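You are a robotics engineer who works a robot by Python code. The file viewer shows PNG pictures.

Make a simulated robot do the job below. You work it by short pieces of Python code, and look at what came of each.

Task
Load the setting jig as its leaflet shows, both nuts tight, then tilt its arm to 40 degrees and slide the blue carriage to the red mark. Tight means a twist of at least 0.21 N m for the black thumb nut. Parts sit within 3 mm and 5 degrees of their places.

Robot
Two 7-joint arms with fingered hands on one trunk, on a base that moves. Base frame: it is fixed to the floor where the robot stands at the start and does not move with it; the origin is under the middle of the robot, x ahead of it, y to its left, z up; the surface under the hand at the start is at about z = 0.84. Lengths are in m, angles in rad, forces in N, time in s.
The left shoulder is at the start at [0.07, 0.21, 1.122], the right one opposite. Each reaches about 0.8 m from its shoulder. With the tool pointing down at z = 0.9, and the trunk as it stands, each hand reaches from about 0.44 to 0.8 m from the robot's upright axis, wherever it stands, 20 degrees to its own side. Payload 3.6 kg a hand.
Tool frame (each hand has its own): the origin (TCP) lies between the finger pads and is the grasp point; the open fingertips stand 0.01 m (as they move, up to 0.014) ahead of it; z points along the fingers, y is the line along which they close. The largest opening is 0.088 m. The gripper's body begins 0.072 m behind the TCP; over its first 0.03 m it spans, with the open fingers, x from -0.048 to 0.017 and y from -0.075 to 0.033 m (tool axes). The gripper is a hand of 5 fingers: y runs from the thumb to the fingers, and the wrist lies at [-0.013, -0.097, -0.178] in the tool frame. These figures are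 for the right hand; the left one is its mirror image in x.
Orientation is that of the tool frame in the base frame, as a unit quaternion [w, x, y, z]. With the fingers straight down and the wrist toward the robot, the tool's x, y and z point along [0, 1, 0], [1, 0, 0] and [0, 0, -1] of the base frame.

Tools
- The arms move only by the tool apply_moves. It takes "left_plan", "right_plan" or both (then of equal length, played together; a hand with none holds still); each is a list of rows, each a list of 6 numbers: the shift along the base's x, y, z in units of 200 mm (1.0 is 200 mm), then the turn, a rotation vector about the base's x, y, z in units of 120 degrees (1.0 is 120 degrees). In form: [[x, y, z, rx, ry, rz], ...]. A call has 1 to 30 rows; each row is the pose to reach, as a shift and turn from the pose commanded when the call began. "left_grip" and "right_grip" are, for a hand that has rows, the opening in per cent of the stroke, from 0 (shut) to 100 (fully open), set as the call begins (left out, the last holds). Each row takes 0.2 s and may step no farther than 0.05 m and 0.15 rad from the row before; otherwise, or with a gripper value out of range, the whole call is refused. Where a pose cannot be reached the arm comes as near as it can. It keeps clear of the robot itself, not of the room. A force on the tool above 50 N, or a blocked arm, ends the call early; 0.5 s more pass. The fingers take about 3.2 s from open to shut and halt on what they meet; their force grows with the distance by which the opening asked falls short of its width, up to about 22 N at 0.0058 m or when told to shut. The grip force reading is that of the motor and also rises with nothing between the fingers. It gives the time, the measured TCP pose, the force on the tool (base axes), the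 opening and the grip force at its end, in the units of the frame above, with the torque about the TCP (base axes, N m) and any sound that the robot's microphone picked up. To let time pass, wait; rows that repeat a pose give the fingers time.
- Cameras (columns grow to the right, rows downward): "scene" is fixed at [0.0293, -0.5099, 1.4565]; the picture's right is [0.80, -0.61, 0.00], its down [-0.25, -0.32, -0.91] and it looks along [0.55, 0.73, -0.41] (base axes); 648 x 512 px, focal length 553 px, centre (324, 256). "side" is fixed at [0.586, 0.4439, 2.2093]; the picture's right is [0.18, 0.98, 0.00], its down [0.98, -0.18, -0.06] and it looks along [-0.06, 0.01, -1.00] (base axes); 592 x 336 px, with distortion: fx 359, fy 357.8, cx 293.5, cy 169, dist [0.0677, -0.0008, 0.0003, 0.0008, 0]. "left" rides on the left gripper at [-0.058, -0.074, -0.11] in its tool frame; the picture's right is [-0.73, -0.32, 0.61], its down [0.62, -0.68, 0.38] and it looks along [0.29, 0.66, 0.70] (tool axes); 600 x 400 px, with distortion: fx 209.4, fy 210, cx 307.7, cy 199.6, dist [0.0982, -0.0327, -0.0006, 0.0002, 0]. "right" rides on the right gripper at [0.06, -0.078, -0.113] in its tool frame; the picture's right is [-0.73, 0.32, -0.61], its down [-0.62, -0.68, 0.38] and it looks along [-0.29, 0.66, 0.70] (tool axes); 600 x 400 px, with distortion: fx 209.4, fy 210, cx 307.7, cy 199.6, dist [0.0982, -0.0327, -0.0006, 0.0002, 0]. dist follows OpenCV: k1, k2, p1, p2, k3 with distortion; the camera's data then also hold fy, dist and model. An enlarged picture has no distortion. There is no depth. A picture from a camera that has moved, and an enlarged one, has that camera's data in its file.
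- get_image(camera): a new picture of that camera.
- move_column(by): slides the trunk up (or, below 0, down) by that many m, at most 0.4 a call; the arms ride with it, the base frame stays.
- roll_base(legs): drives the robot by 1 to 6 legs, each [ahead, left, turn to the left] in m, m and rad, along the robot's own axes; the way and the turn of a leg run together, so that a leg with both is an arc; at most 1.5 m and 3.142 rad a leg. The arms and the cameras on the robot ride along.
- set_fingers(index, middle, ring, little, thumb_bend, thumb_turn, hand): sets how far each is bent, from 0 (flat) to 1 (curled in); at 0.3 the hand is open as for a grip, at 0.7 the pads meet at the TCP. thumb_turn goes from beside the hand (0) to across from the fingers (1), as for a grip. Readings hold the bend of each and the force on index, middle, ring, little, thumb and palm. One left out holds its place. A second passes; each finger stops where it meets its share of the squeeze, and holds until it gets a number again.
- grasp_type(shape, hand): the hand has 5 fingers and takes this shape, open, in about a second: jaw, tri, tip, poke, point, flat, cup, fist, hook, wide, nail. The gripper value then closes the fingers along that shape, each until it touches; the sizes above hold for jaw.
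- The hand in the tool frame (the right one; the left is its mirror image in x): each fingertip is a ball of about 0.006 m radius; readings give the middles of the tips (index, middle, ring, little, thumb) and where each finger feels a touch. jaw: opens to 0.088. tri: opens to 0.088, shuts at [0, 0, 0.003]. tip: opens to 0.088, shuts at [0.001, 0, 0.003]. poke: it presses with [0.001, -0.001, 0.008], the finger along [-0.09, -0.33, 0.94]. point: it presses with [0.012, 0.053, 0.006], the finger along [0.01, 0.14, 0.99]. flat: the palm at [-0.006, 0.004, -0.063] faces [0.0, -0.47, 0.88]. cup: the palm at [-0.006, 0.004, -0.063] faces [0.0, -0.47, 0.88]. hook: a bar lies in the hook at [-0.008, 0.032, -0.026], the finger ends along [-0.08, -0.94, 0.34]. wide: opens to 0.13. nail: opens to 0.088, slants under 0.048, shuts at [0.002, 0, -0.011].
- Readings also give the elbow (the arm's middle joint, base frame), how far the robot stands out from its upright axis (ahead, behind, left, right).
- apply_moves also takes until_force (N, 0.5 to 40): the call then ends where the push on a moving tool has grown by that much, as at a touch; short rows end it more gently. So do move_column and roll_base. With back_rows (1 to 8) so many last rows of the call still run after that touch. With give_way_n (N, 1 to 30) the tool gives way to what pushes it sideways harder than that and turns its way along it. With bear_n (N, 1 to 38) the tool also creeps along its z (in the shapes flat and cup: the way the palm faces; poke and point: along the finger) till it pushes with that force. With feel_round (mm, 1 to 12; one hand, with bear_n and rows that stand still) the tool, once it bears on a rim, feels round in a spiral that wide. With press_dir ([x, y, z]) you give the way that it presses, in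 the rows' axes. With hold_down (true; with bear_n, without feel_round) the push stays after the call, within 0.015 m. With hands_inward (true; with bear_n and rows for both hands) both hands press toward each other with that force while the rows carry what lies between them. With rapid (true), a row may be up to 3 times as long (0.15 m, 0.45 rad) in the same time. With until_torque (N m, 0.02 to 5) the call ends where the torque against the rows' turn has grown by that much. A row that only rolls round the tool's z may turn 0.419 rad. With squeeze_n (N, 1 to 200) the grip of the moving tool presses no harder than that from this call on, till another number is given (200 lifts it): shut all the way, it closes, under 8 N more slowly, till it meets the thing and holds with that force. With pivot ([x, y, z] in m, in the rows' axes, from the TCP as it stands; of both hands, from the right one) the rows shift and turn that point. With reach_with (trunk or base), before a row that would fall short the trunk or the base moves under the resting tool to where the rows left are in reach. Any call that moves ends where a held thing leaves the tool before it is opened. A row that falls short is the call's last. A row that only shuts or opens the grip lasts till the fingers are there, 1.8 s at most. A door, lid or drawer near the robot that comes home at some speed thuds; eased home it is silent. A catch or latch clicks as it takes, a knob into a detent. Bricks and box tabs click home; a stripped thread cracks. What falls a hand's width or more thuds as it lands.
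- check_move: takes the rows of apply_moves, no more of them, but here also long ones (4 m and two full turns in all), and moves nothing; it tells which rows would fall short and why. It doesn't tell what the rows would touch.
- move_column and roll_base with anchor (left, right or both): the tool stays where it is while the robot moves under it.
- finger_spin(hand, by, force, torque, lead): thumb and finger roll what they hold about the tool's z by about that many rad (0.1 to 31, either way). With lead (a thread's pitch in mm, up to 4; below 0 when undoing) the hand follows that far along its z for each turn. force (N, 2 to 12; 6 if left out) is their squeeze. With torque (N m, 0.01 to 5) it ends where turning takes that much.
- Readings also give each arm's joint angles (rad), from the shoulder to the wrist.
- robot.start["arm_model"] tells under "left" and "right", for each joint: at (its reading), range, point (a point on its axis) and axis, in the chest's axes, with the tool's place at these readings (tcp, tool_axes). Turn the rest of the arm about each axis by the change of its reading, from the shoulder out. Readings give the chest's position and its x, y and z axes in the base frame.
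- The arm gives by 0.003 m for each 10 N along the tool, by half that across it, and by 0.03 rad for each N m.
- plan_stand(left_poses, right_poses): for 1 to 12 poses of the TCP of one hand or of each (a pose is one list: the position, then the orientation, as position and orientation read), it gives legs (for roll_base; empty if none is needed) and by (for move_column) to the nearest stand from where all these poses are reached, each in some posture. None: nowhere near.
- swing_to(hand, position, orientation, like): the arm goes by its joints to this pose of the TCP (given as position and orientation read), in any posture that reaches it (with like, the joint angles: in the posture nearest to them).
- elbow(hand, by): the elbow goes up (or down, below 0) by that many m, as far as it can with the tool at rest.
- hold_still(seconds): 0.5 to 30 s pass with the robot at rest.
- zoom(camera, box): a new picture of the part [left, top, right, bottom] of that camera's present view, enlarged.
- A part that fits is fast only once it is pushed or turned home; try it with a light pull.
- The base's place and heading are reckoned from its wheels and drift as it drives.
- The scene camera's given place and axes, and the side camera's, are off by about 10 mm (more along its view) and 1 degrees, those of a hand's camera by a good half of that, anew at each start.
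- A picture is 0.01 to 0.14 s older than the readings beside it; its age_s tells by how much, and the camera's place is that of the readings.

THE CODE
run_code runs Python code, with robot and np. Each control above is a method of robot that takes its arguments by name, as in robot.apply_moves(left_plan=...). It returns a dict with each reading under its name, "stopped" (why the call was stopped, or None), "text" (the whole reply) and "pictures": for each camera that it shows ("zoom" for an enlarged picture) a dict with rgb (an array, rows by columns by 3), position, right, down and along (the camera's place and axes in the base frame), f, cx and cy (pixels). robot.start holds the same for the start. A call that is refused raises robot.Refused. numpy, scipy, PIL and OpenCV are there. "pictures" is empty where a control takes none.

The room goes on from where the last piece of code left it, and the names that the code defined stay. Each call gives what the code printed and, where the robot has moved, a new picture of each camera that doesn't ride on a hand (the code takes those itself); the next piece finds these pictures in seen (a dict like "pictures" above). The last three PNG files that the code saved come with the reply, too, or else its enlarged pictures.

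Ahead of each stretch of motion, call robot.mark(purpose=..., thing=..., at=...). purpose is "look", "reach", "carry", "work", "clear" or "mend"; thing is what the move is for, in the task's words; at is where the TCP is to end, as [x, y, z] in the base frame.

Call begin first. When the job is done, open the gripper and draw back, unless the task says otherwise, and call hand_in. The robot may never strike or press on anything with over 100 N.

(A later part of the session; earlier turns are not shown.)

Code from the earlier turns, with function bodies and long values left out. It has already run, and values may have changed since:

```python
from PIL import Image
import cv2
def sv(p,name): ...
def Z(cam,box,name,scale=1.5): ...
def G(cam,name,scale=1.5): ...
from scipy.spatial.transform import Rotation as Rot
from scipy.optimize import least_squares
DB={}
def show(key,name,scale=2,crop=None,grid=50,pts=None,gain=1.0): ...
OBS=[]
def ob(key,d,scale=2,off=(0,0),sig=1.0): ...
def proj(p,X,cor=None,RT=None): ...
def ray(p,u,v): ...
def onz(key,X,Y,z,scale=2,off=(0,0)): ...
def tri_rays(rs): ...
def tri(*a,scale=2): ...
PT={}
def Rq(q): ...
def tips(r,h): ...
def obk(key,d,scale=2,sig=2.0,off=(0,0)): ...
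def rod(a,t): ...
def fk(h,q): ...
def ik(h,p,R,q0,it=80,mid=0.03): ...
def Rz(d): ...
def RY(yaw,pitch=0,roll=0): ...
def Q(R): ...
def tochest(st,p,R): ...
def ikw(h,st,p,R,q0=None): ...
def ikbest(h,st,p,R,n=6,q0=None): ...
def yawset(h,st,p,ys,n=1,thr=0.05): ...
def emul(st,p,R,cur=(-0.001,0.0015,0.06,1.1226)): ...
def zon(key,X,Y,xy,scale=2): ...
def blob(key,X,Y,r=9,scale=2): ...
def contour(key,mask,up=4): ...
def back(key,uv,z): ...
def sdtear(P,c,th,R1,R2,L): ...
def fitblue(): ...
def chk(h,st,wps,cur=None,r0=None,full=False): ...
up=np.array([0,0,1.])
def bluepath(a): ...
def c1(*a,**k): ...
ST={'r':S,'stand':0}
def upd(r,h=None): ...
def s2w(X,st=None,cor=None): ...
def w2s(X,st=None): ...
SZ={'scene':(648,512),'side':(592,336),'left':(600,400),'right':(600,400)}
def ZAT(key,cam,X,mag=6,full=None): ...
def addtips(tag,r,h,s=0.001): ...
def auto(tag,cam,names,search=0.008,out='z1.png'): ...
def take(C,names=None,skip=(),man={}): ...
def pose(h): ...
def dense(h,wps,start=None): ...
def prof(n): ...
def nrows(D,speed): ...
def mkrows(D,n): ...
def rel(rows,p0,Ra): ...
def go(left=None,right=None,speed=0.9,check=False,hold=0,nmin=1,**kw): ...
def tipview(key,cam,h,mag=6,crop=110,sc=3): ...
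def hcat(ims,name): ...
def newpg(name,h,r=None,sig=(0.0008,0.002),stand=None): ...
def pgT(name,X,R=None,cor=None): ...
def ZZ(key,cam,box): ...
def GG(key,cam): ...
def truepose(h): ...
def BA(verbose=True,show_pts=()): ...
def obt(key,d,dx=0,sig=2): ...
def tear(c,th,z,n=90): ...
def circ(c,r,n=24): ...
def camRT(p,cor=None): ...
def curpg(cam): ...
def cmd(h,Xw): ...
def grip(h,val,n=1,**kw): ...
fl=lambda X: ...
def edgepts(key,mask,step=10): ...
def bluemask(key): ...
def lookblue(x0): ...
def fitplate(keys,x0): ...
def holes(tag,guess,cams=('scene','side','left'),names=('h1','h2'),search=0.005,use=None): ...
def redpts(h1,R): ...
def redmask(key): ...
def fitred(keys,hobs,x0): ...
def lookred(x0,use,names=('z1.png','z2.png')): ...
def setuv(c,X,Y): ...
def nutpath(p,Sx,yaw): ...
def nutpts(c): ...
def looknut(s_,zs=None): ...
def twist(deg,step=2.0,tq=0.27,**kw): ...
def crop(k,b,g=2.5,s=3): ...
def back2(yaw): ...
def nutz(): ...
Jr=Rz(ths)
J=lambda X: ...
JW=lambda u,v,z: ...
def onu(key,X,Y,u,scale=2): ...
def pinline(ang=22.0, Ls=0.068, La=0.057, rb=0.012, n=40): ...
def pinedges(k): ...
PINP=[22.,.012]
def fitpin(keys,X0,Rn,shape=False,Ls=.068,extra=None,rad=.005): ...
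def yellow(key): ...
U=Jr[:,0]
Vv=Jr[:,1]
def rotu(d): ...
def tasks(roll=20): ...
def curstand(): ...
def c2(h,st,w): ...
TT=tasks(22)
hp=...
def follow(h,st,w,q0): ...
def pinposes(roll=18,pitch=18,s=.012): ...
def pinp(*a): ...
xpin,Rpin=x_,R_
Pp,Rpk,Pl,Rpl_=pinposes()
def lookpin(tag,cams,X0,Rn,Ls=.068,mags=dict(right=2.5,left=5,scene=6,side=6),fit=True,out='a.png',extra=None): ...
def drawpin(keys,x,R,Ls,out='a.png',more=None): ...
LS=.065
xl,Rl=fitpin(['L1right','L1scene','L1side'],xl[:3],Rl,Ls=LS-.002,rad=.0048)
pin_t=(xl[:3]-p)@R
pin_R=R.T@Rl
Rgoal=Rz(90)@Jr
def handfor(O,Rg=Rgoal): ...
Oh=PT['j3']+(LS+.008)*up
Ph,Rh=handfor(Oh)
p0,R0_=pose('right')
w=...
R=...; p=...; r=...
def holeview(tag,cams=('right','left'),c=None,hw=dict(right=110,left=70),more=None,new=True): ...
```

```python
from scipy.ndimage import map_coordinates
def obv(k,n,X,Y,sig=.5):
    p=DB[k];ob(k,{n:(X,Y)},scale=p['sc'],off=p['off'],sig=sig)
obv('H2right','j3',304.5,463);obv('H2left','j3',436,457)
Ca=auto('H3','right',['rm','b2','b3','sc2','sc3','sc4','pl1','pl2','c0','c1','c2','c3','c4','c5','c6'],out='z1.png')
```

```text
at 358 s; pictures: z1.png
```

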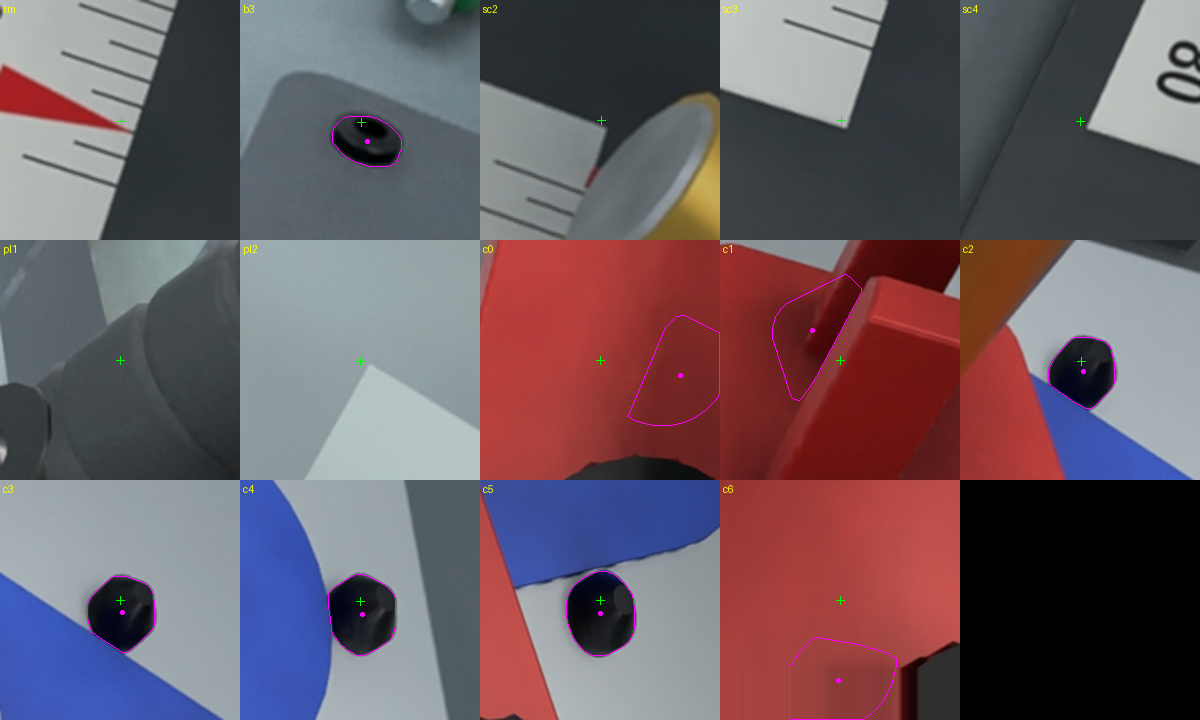

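```python
OBS[:]=[o for o in OBS if not(o[1]=='nB' and o[0] in('Ln','Rn'))]
take(Ca,names=['c2','c3','c4','c5'],man=dict(rm=(132,132),sc2=(607,128),sc3=(847,128),sc4=(1087,128),pl2=(369,364)))
BA(1);print(PT['j3'])
def lab(k):
    p=DB[k]
    if '_lab' not in p: p['_lab']=cv2.GaussianBlur(cv2.cvtColor(np.asarray(p['rgb']).astype(np.float32)/255,cv2.COLOR_RGB2Lab),(0,0),.8)
    return p['_lab']
def snap(k,q,nrm,w):
    L=lab(k);t=np.arange(-w,w+.01,.25);P=q+t[:,None]*nrm
    if P.min()<2 or P[:,0].max()>L.shape[1]-2 or P[:,1].max()>L.shape[0]-2: return None
    v=np.stack([map_coordinates(L[...,c],[P[:,1]-.5,P[:,0]-.5],order=1) for c in range(3)],1);g=np.linalg.norm(v[4:]-v[:-4],axis=1);i=g.argmax()
    if i in(0,len(g)-1) or g[i]<1.2: return None
    return P[i+2]
def rays(k,e):
    p=DB[k];R,T=camRT(p);d=np.c_[(e[:,0]-p['cx'])/p['f'],(e[:,1]-p['cy'])/p['f'],np.ones(len(e))]@R.T;return T,d/np.linalg.norm(d,axis=1)[:,None]
def cyledges(k,A,B,rad,wmm=1.5,n=14):
    R,T=camRT(DB[k]);a=(B-A)/np.linalg.norm(B-A);E=[]
    for t in np.linspace(0,1,n):
        X=A+t*(B-A);s=np.cross(a,X-T);s/=np.linalg.norm(s)
        for sg in(1,-1):
            q=proj(k,X+sg*rad*s);d=proj(k,X+sg*(rad+.001)*s)-q;m=np.linalg.norm(d);e=snap(k,q,d/m,wmm*m)
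            if e is not None: E.append(e)
    return np.array(E).reshape(-1,2)
def fitcyl(keys,A,B,rad=.005,rng={},ws=(2,1)):
    for wmm in ws:
        E={k:cyledges(k,A+rng.get(k,(0,1))[0]*(B-A),A+rng.get(k,(0,1))[1]*(B-A),rad,wmm) for k in keys};RS={k:rays(k,E[k]) for k in keys}
        a=(B-A)/np.linalg.norm(B-A);N=np.linalg.svd(a[None])[2][1:]
        def res(x):
            A_,B_=A+x[:2]@N,B+x[2:4]@N;o=[]
            for k in keys:
                T,d=RS[k];n=np.cross(d,B_-A_);n/=np.linalg.norm(n,axis=1)[:,None];o.append(np.abs(n@(A_-T))-x[4])
            return np.concatenate(o)
        s=least_squares(res,[0,0,0,0,rad],loss='cauchy',f_scale=.0002,x_scale=.001);A,B,rad=A+s.x[:2]@N,B+s.x[2:4]@N,s.x[4]
    print('cyl n',len(s.fun),'med res mm %.2f'%(np.median(np.abs(s.fun))*1e3),'rad %.2f'%(rad*1e3));return A,B,E
def fithole(k,c,rad=.0056,skip=None):
    for wmm in(1,.5):
        E=[]
        for a in np.linspace(0,2*np.pi,40,endpoint=False):
            e_=np.array([np.cos(a),np.sin(a),0]);q=proj(k,c+rad*e_);d=proj(k,c+(rad+.001)*e_)-q;m=np.linalg.norm(d);e=snap(k,q,d/m,max(wmm*m,2.5))
            if e is not None: E.append(e)
        T,d=rays(k,np.array(E));X=T+d*((c[2]-T[2])/d[:,2])[:,None]
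        s=least_squares(lambda x:np.linalg.norm(X[:,:2]-x[:2],axis=1)-x[2],[c[0],c[1],rad],loss='cauchy',f_scale=.00015,x_scale=.001);c=np.r_[s.x[:2],c[2]];rad=s.x[2]
    return c,rad
for k in('H2right','H2left'): c_,r_=fithole(k,PT['j3']);print(k,(c_-PT['j3'])*1e3,r_*2e3)
p,R=truepose('right');O=p+R@pin_t;a=(R@pin_R)[:,2]
A_,B_,E=fitcyl(['H2right','H2left','H1right','H1left'],O-(LS-.004)*a,O-.02*a,rng={'H1right':(0,.9)})
ax=(B_-A_)/np.linalg.norm(B_-A_);E_=A_+ax*(PT['j3'][2]+.007-A_[2])/ax[2]
print('lean deg',np.degrees(ax[:2]),'end off mm',(E_-PT['j3'])*1e3)
holeview('H2',new=False,more=np.vstack([circ(E_,.005),circ(E_+.01*ax,.005)]))
hcat([(show(k,'b.png',1.3,pts=E[k]-.5,grid=0),Image.open('b.png').copy())[1] for k in('H1right','H1left')],'b.png')
```

```text
left [ 0.0039 -0.0012 -0.0193 -0.0033 -0.0079  0.0033] [0.0005 0.0005 0.0005 0.0017 0.0015 0.0014]
right [-0.0024 -0.0008  0.0004 -0.0047  0.0034 -0.0053] [0.0005 0.0005 0.0005 0.0016 0.0017 0.0015]
st1 [-0.0012 -0.0035 -0.      0.0004 -0.0004 -0.002 ] [0.0016 0.0016 0.0008 0.0011 0.0013 0.0022]
st2 [ 0.0003 -0.0021  0.0002 -0.0005 -0.0004 -0.0005] [0.002  0.0019 0.0008 0.0014 0.0016 0.0027]
pgr46 [-0.  0.  0. -0.  0.  0.] [0.002 0.002 0.002 0.003 0.003 0.003]
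pgr47 [-0.0008  0.0006  0.0003 -0.0007 -0.0001  0.0008] [0.0012 0.0012 0.001  0.0021 0.0021 0.002 ]
pgl48 [ 0.0007  0.0004  0.0003 -0.0001 -0.0001  0.0003] [0.0016 0.0017 0.0014 0.0028 0.0029 0.0027]
rms 0.3798197017120727
[0.4463 0.7686 0.9485]
H2right [0.134  0.2131 0.    ] 11.306193878416657
H2left [0.1641 0.0506 0.    ] 10.83265967039478
cyl n 111 med res mm 0.06 rad 4.90
lean deg [ 0.355  -1.1617] end off mm [-2.4472  3.2122  7.    ]
at 358 s; pictures: a.png, b.png
```

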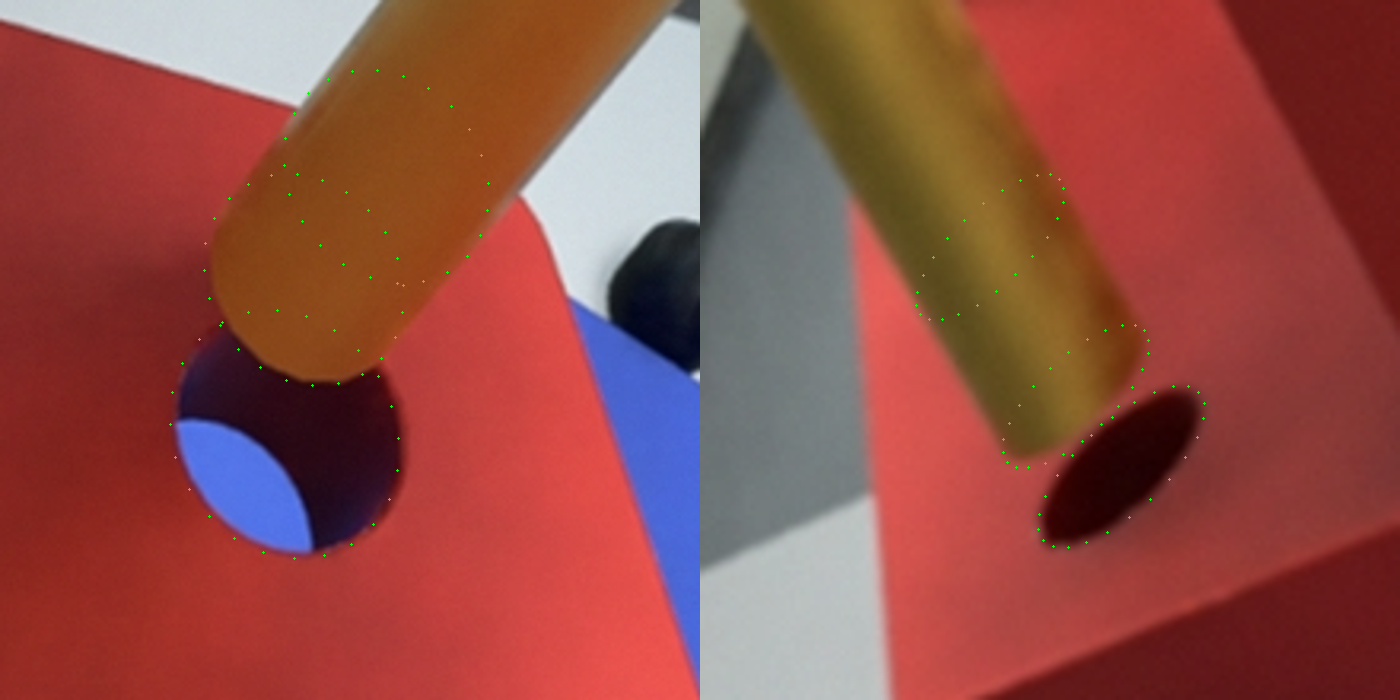

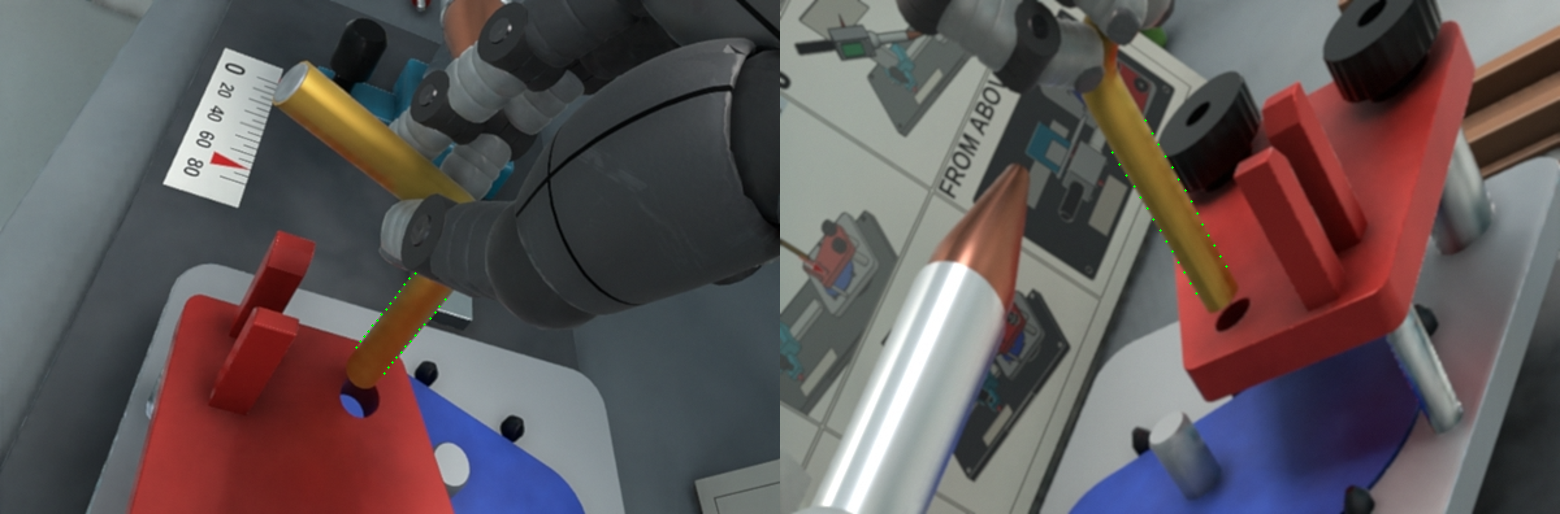

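```python
def pinpose(keysS,keysA,zend,rngS={},rngA={},lo=.004,hi=.02):
    global pin_t,pin_R
    p,R=truepose('right');O=p+R@pin_t;Rn=R@pin_R;a=Rn[:,2];an=np.radians(PINP[0]);d=Rn@np.array([0,np.cos(an),np.sin(an)])
    A,B,E=fitcyl(keysS,O-(LS-lo)*a,O-hi*a,rng=rngS);ax=(B-A)/np.linalg.norm(B-A)
    C,D_,E2=fitcyl(keysA,O+.026*d,O+.05*d,rng=rngA);da=(D_-C)/np.linalg.norm(D_-C)
    t=np.linalg.lstsq(np.array([ax,-da]).T,C-A,rcond=None)[0];O2=A+t[0]*ax
    m=(C+D_)/2-O2;y=m-ax*(m@ax);y/=np.linalg.norm(y);Rn=np.array([np.cross(y,ax),y,ax]).T
    print('lean',np.degrees(ax[:2]),'arm yaw vs -U %.2f (own %.2f)'%(np.degrees(np.arctan2(-y@Vv,-y@U)),np.degrees(np.arctan2(-da@Vv,-da@U))),'slope %.1f'%np.degrees(np.arcsin(da@ax)),'O',O2,'miss',np.linalg.norm(C+t[1]*da-O2))
    if zend is not None: O2=A+ax*((zend-A[2])/ax[2]+LS)
    pin_t=(O2-p)@R;pin_R=R.T@Rn;print('end off',(O2-LS*ax-PT['j3'])*1e3,'O',O2);return O2,Rn
O2,Rn2=pinpose(['H2right','H2left','H1right','H1left'],['H1right','H1side'],PT['j3'][2]+.0072,rngS={'H1right':(0,.9)})
HC=PT['j3']+[.00015,.00015,0]
Pg,Rg=handfor(HC+(LS+.002)*up);p,R=truepose('right');p0,R0_=pose('right')
print((Pg-p)*1e3,np.degrees(Rot.from_matrix(Rg@R.T).as_rotvec()))
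```

```text
cyl n 111 med res mm 0.06 rad 4.90
cyl n 56 med res mm 0.08 rad 4.93
lean [ 0.355  -1.1617] arm yaw vs -U 1.30 (own 1.66) slope 23.8 O [0.4442 0.7705 1.0221] miss 0.00010471578619764236
end off [-2.446   3.2082  7.2   ] O [0.4442 0.7705 1.0207]
[ 2.1607 -1.2526 -5.2846] [-1.1657 -0.3418 -1.2978]
at 358 s; pictures: none, as the robot has not moved
```

```python
LS=.0664;pin_t=pin_t+.0014*pin_R[:,2]
def movepin(E,Rg_=None,**kw):
    Pg,Rg=handfor(E+LS*(Rgoal if Rg_ is None else Rg_)[:,2],Rgoal if Rg_ is None else Rg_);p,R=truepose('right');p0,R0_=pose('right')
    r=go(right=[(p0+Pg-p,Rg@R.T@R0_)],**kw);print('moved-asked mm',((pose('right')[0]-p0)-(Pg-p))*1e3,r['right_fingertips']);return r
def endoff(tag,zend,**kw):
    # pin end against the hole, each camera's place tied to the hole as it sees it
    for cam,m in(('right',2.5),('left',5)):
        k=tag+cam;ZAT(k,cam,PT['j3']+.008*up,6);ZAT(k+'w',cam,PT['j3']+.045*up,m)
        c_,r_=fithole(k,PT['j3']);print(k,'hole',(c_-PT['j3'])*1e3,r_*2e3);DB[k]['hc']=c_
    ZAT(tag+'side','side',PT['j3']+.07*up-.03*U,6)
movepin(HC+.002*up,speed=.2,nmin=3)
endoff('H4',.002)
p,R=truepose('right');Ee=p+R@pin_t-LS*(R@pin_R)[:,2];print((Ee-PT['j3'])*1e3)
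holeview('H4',new=False,more=circ(Ee,.005))
```

```text
t 359.2 stopped None
  right [0.4338, 0.7737, 1.0239] yaw 81.0 z [-0.269  0.303 -0.914] F [-0.4, -0.1, -0.3] T [0.0, 0.0, 0.02] gap 0.0038 ff 8.2 [4.9, 3.4, 0.0, 0.0, 8.7, 0.1]
  [('right_touch', [[0.0075, 0.0023, 0.0011], [-0.0083, 0.0041, 0.0027], None, None, [0.0001, -0.008, 0.0018]]), ("right joints allow a turn about the tool's z of", [2.793, -0.873])]
moved-asked mm [ 0.2393  2.1526 -0.4154] [[0.0075, 0.0052, 0.0036], [-0.007, 0.008, 0.0033], [-0.0214, -0.0034, -0.0556], [-0.0304, -0.0038, -0.059], [-0.0004, -0.0108, 0.0019]]
H4right hole [-0.3798  1.3581  0.    ] 11.565377708514841
H4left hole [ 0.1052 -0.109   0.    ] 10.904774598723973
[1.4086 1.5193 1.3727]
at 359 s; pictures: scene, side, a.png
```

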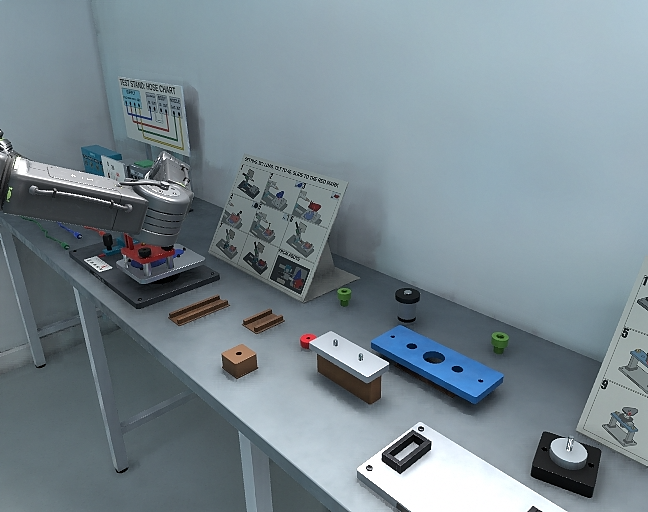

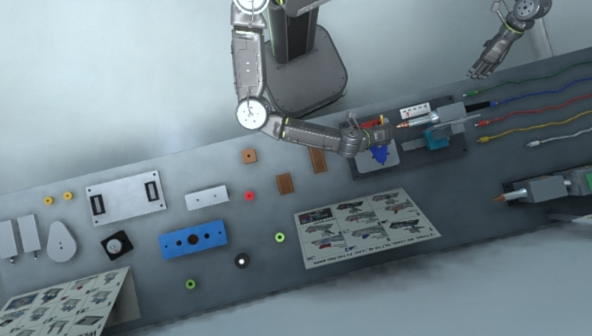

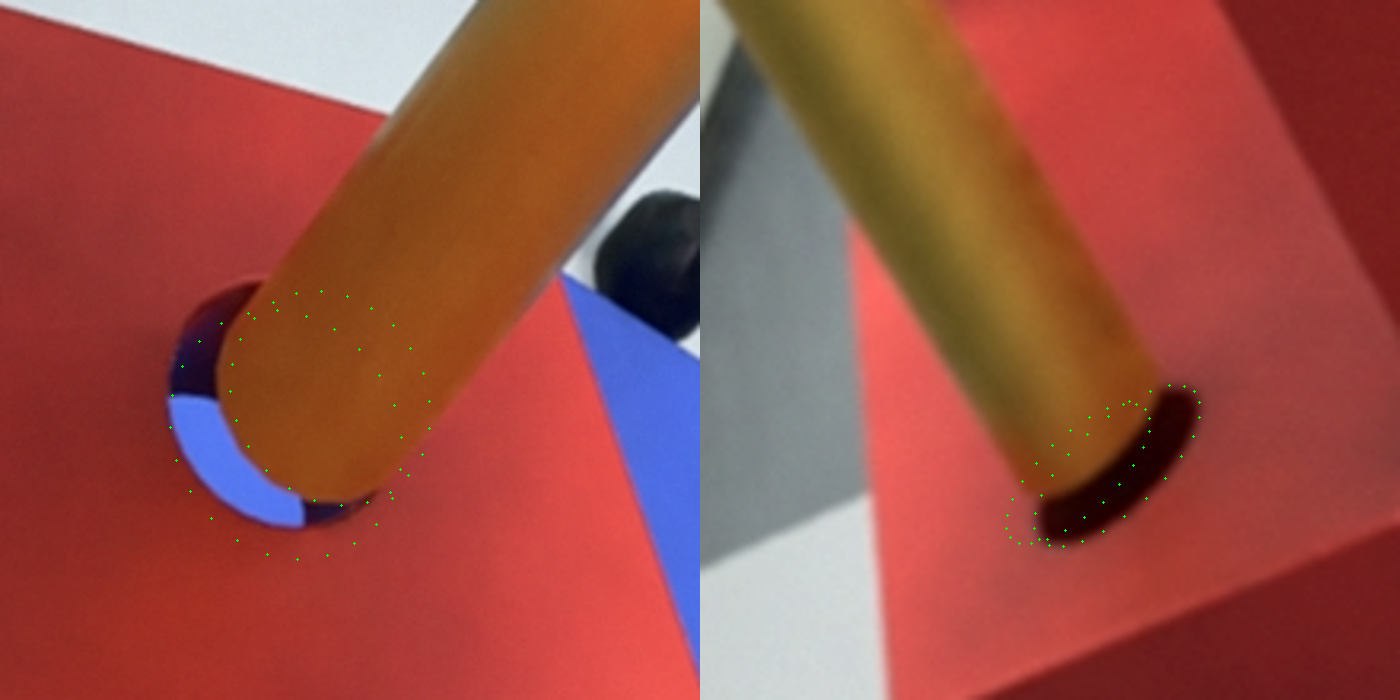

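```python
def tiehole(tag):
    for cam in('right','left'):
        k=tag+cam;q=proj(k,DB[k]['hc']);OBS[:]=[o for o in OBS if not(o[0]==k and o[1]=='j3')];OBS.append((k,'j3',q[0],q[1],.3))
    BA(0)
tiehole('H4')
for k in('H4right','H4left'): print((fithole(k,PT['j3'])[0]-PT['j3'])*1e3)
O2,Rn2=pinpose(['H4right','H4left','H4rightw','H4leftw'],['H4rightw','H4side'],None,rngS={'H4rightw':(0,.9)})
holeview('H4',new=False,more=circ(O2-LS*Rn2[:,2],.005))
```

```text
[-0.0366  0.0012  0.    ]
[ 0.0367 -0.0385  0.    ]
cyl n 109 med res mm 0.06 rad 4.89
cyl n 56 med res mm 0.09 rad 4.93
lean [0.1727 1.1869] arm yaw vs -U 0.18 (own -0.43) slope 23.8 O [0.4472 0.7695 1.0164] miss 5.7129289339015015e-05
end off [ 0.7556 -0.58    1.6821] O [0.4472 0.7695 1.0164]
at 359 s; pictures: a.png
```

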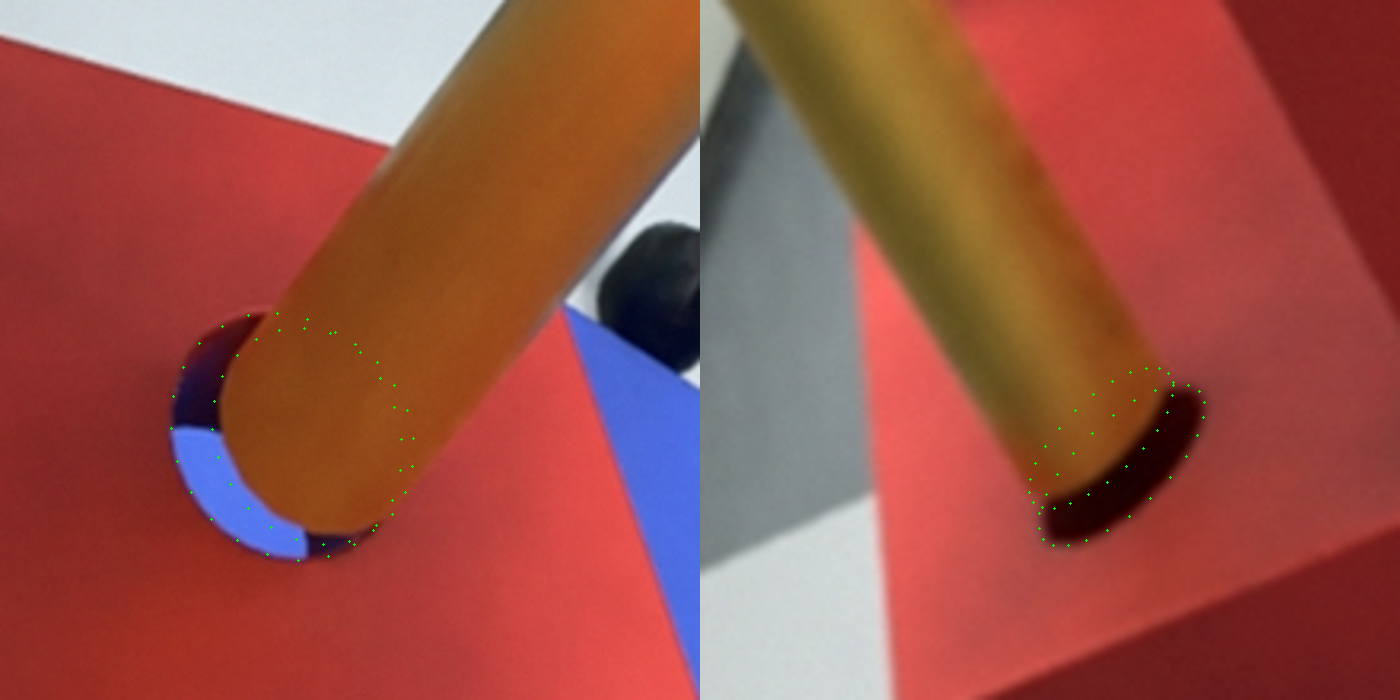

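```python
robot.mark(purpose='carry',thing='brass bent pin',at=fl(pose('right')[0]-.047*up))
d=np.array([-.0008,.0006,0])
rows=[list(np.r_[d-z*up,0,0,0]/.2) for z in(.0007,.0015,.0025,.0035,.005,.007,.010)]
r=upd(robot.apply_moves(right_plan=[[float(x) for x in q] for q in rows],until_force=2.),'right');print(r['right_fingertips'])
endoff('H5',0)
holeview('H5',new=False)
```

```text
t 361.1 stopped None
  right [0.4331, 0.773, 1.0147] yaw 81.1 z [-0.271  0.301 -0.914] F [0.1, 0.1, 0.1] T [0.01, 0.01, 0.01] gap 0.0038 ff 7.9 [5.0, 3.3, 0.0, 0.0, 8.7, 0.0]
  [('right_touch', [[0.006, 0.0013, 0.0017], [-0.0077, 0.0036, 0.0031], None, None, [0.0005, -0.0076, 0.0017]]), ("right joints allow a turn about the tool's z of", [2.793, -0.873])]
[[0.0075, 0.0052, 0.0036], [-0.007, 0.008, 0.0033], [-0.0214, -0.0034, -0.0556], [-0.0304, -0.0038, -0.059], [-0.0004, -0.0108, 0.0019]]
H5right hole [0.6874 0.2811 0.    ] 11.2851952262629
H5left hole [0.0178 0.5937 0.    ] 10.863851968988367
at 361 s; pictures: scene, side, a.png
```

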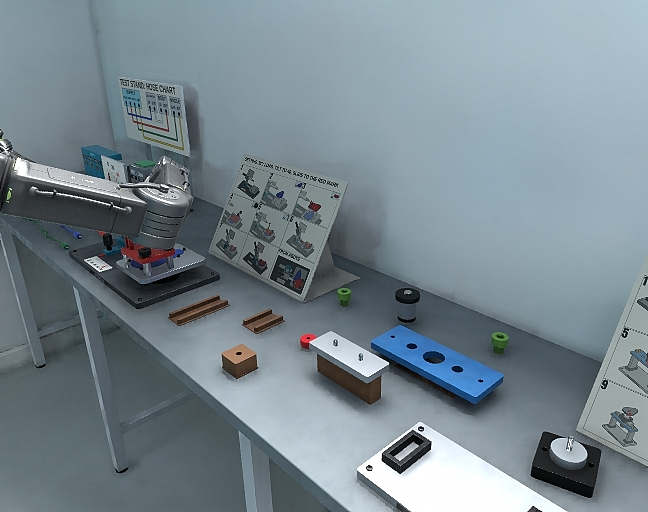

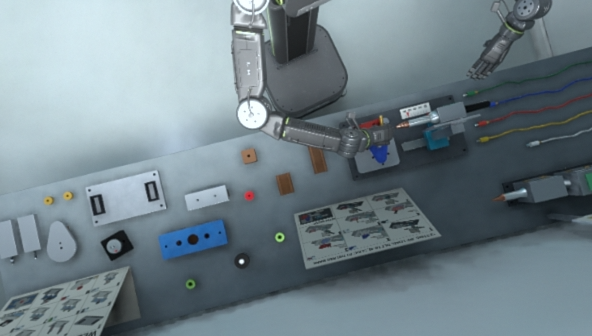

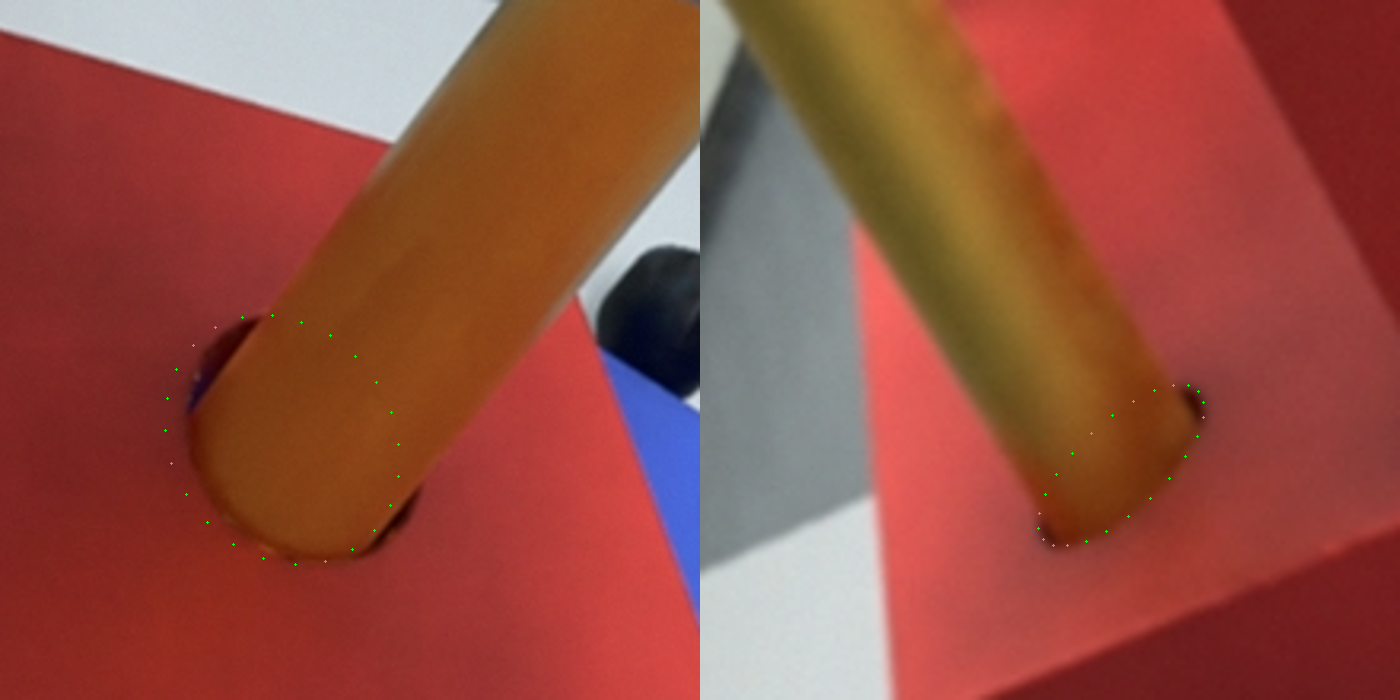

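```python
rows=[[0,0,-z/.2,0,0,0] for z in(.004,.009,.014,.019,.024,.028,.031,.0335,.0355,.037,.0385,.040,.041)]
r=upd(robot.apply_moves(right_plan=rows,until_force=2.5),'right');print(r['right_fingertips'])
p,R=truepose('right');print(p+R@pin_t)
c=PT['j3']+.005*up-.015*U
ZAT('H6left','left',c,4.5);show('H6left','a.png',2,gain=1.3,grid=0)
ZAT('H6right','right',PT['j3']+.025*up-.02*U,3);show('H6right','b.png',2,gain=1.3,grid=0)
```

```text
t 364.4 stopped stopped in row 13 (right hand): the force on the tool changed by as much as was asked; the commanded pose now lies on the row's line, as far along as the tool got
  right [0.4341, 0.7723, 0.9746] yaw 81.2 z [-0.27   0.299 -0.915] F [-1.3, -0.4, 0.0] T [0.01, -0.04, -0.01] gap 0.0034 ff 8.0 [4.5, 3.9, 0.0, 0.1, 8.5, 0.0]
  [('right_touch', [[0.008, 0.0016, 0.0017], [-0.0067, 0.0025, 0.0034], None, None, [-0.0006, -0.0074, 0.0028]]), ("right joints allow a turn about the tool's z of", [2.793, -0.873]), ('stopped in row 13 (right hand)', "the force on the tool changed by as much as was asked; the commanded pose now lies on the row's line, as far along as the tool got")]
[[0.0075, 0.0052, 0.0036], [-0.0064, 0.0074, 0.0029], [-0.0214, -0.0034, -0.0556], [-0.0304, -0.0038, -0.059], [-0.0004, -0.0108, 0.0019]]
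[0.4475 0.7689 0.9675]
at 364 s; pictures: scene, side, a.png, b.png
```

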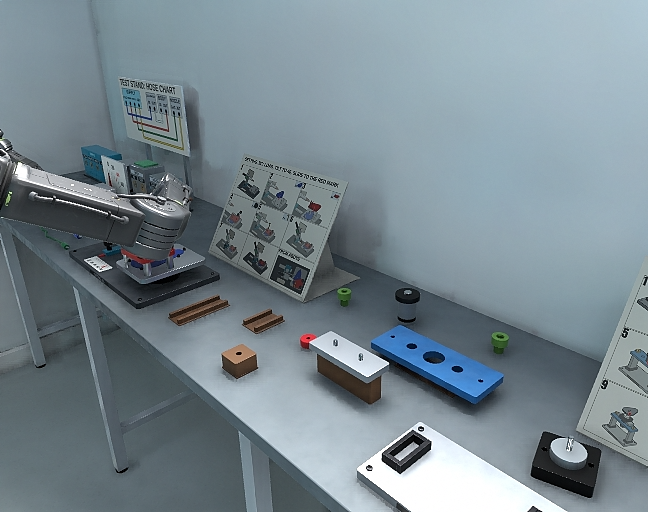

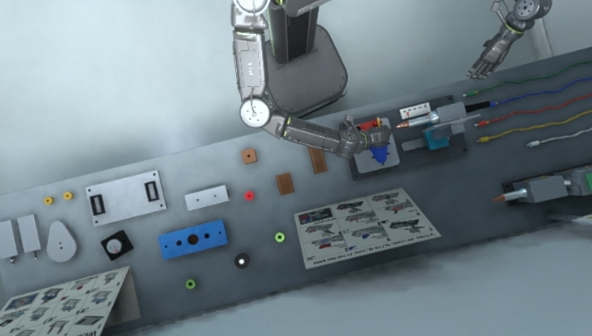

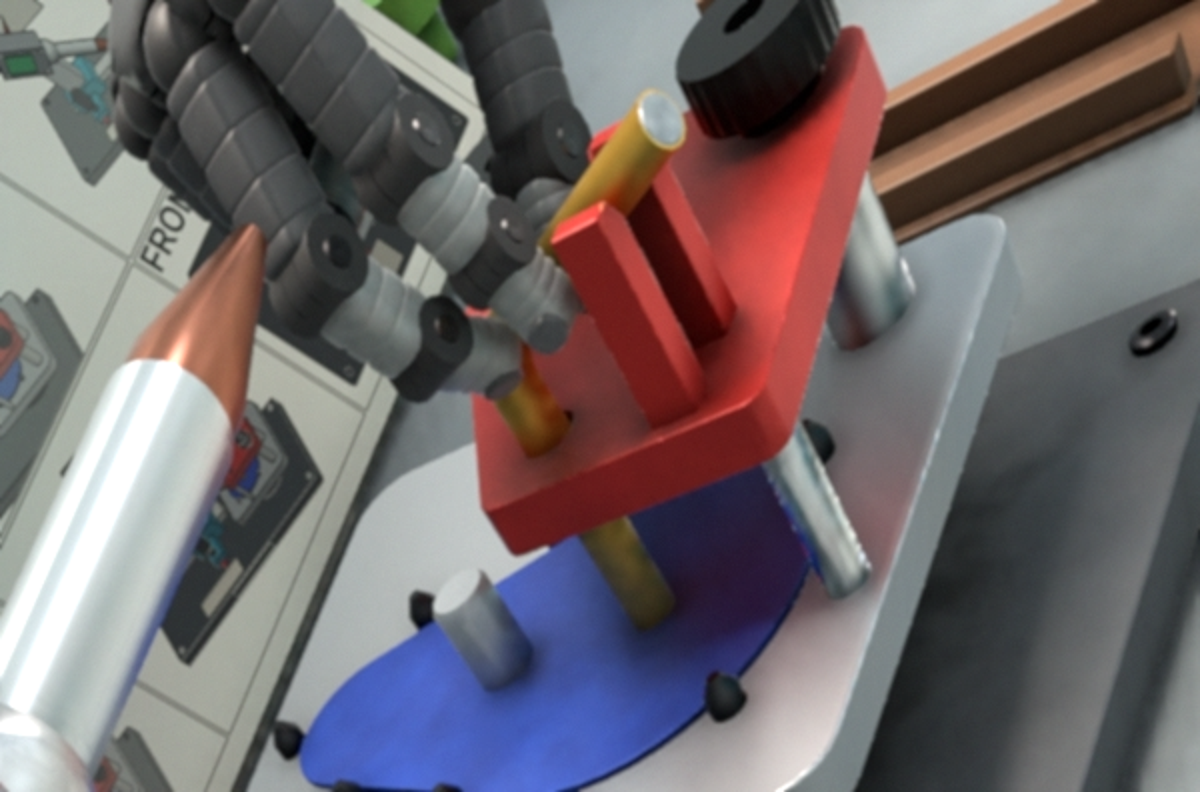

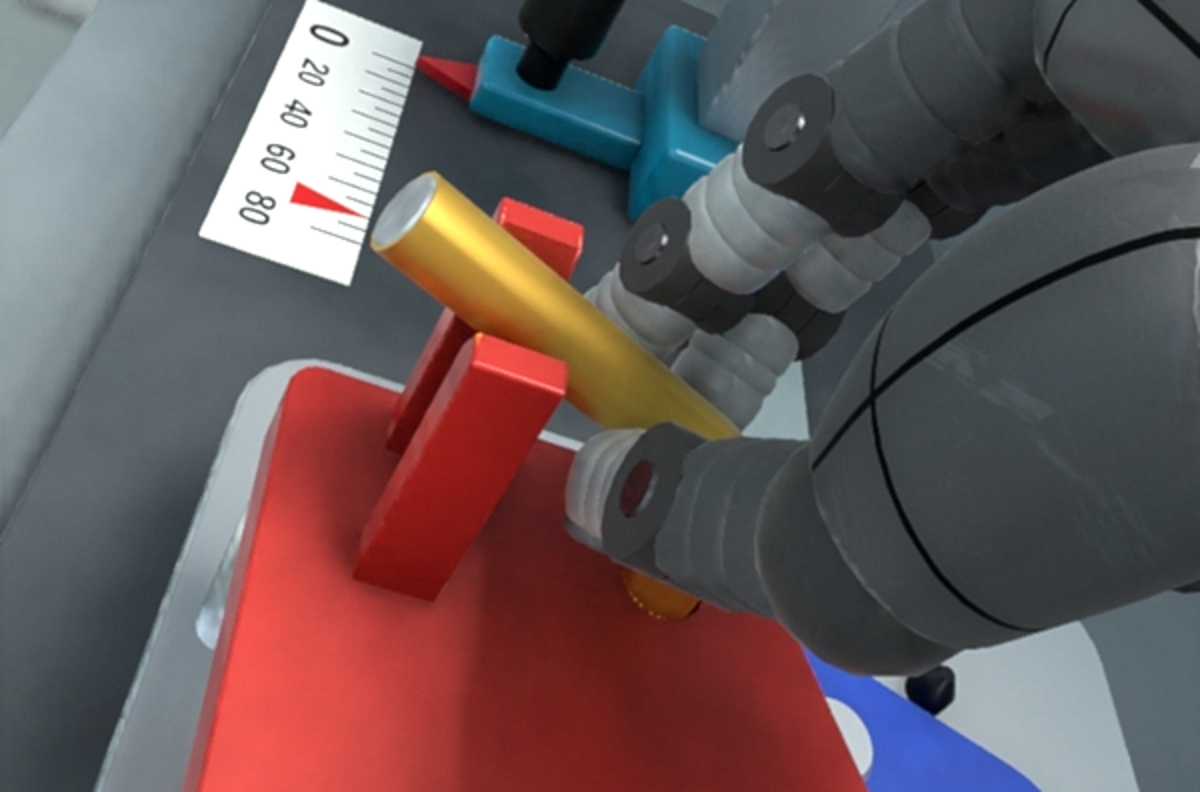

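```python
for p_,R_ in hp: print(J(np.array(p_)),(Jr.T@R_)[:,2],(Jr.T@R_)[:,1])
print(J(truepose('left')[0]),Jr.T@pose('left')[1],ST['r']['left_joint angles'],ST['r']['left_fingertips'],ST['r']['left_elbow'])
p0,R0_=pose('right')
wr=[(p0+.035*up-.005*Vv+.003*U,None),(cmd('right',JW(0,.03,1.05)),None),(cmd('right',JW(-.10,-.05,1.02)),Rz(-15)@R0_)]
go(right=wr,check=True)
H0p,H0R=TT['h0'][1:]
wl=[(cmd('left',H0p-.06*H0R[:,2]-.03*U+.02*up),H0R),(cmd('left',H0p-.045*H0R[:,2]),H0R)]
go(right=wr,left=wl,check=True)
print([ (j['range']) for j in robot.start['arm_model']['left']['joints']] if 'joints' in robot.start['arm_model']['left'] else robot.start['arm_model']['left'].keys())
GG('lf','left');show('lf','a.png',2,gain=1.3,pts={'h0':proj('lf',H0p),'k':proj('lf',TT['k291'][1])})
```

```text
[-0.0939  0.3932  1.14  ] [ 0.  0. -1.] [ 0.9445 -0.3284  0.    ]
[0.009  0.3934 1.075 ] [ 0.4226 -0.2346 -0.8754] [0.9063 0.1094 0.4082]
[0.029  0.3919 1.025 ] [ 0.4226 -0.2346 -0.8754] [0.9063 0.1094 0.4082]
[0.029  0.3685 1.0893] [ 0.4226  0.383  -0.8214] [ 0.9063 -0.1786  0.383 ]
[-0.0608  0.375   1.1393] [ 0.4226  0.383  -0.8214] [ 0.9063 -0.1786  0.383 ]
[-0.0678  0.2974  0.966 ] [ 0.77 -0.   -0.64] [0. 1. 0.]
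[0.022  0.2909 0.906 ] [ 0.77 -0.   -0.64] [0. 1. 0.]
[0.022  0.2229 0.906 ] [ 0.77 -0.   -0.64] [0. 1. 0.]
[-0.0578  0.2287  0.956 ] [ 0.77 -0.   -0.64] [0. 1. 0.]
[-0.116   0.4159  1.0367] [[ 0.6586  0.7525  0.0012]
 [ 0.7524 -0.6586 -0.0082]
 [-0.0054  0.0063 -1.    ]] [1.415, 1.492, -1.607, 1.709, 2.042, -0.918, -0.908] [[-0.0042, 0.0526, 0.0007], [0.0087, 0.0559, 0.0003], [0.0232, 0.0557, -0.0015], [0.0359, 0.0531, -0.019], [-0.0003, -0.0554, -0.0012]] [-0.0792, 1.1291, 1.2711]
7 rows: every row is in reach
9 rows: every row is in reach
dict_keys(['at', 'range', 'point', 'axis', 'slides', 'tcp', 'tool_axes'])
at 364 s; pictures: scene, side, a.png
```

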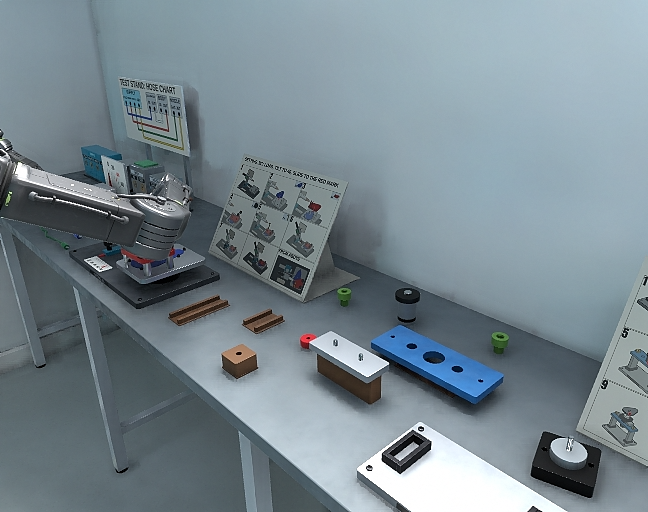

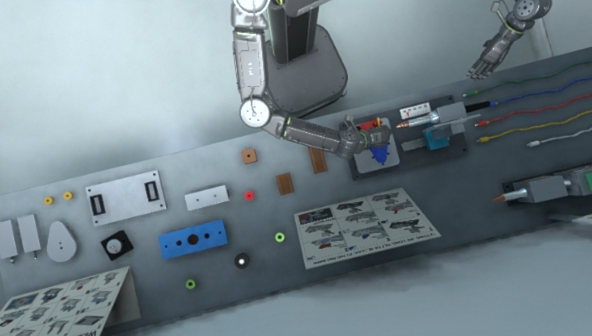

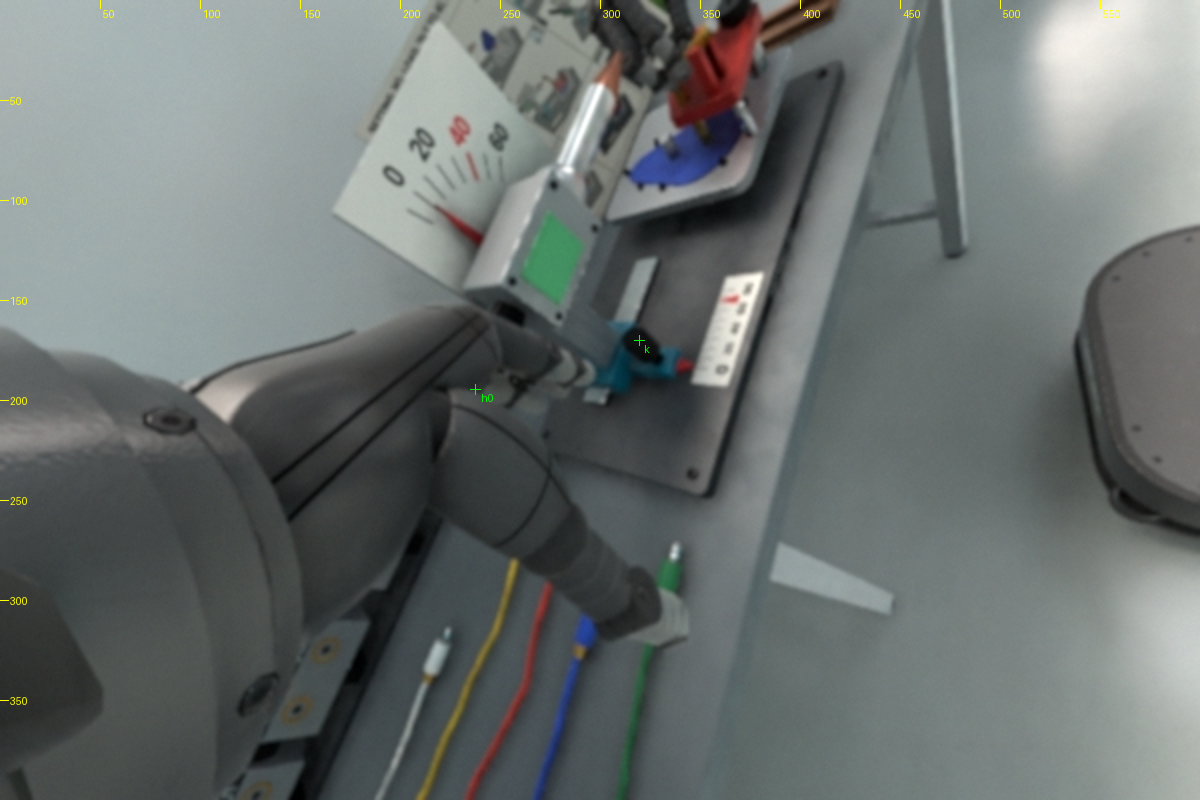

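```python
robot.mark(purpose='clear',thing='brass bent pin',at=fl(wr[-1][0]))
r=grip('right',22,1);print(r['right_fingertips'])
if max(r['right_finger forces'])<1:
    r=go(right=wr,speed=.4)
c=PT['j3']+.005*up-.015*U
ZAT('H7left','left',c,4.5);show('H7left','a.png',2,gain=1.3,grid=0,pts=proj('H7left',circ(np.r_[PT['j3'][:2],.9031],.005))-.5)
ZAT('H7scene','scene',c,6);show('H7scene','b.png',2,gain=1.3,grid=0)
GG('H7r','right');show('H7r','c.png',2,gain=1.2)
```

```text
t 366.1 stopped None
  right [0.4339, 0.772, 0.9747] yaw 81.3 z [-0.272  0.299 -0.915] F [1.2, -0.7, 0.1] T [0.0, 0.02, 0.0] gap 0.0201 ff 0.2 [0.1, 0.0, 0.1, 0.0, 0.0, 0.0]
  [('left_mean force', [-0.02, 0.04, -0.11]), ('right_mean force', [0.02, -0.01, 0.16]), ("right joints allow a turn about the tool's z of", [2.793, -0.873])]
[[0.0076, 0.0157, 0.0028], [-0.0065, 0.0153, 0.0032], [-0.0215, -0.006, -0.0465], [-0.0301, -0.0071, -0.052], [0.0008, -0.0165, 0.0017]]
t 369.8 stopped None
  right [0.3264, 0.6401, 1.0219] yaw 66.2 z [-0.188  0.356 -0.915] F [0.6, -0.4, -0.3] T [-0.02, -0.01, -0.03] gap 0.0201 ff 0.1 [0.1, 0.0, 0.1, 0.0, 0.1, 0.1]
  [("right joints allow a turn about the tool's z of", [3.316, 0.0])]
at 370 s; pictures: scene, side, a.png, b.png, c.png
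```

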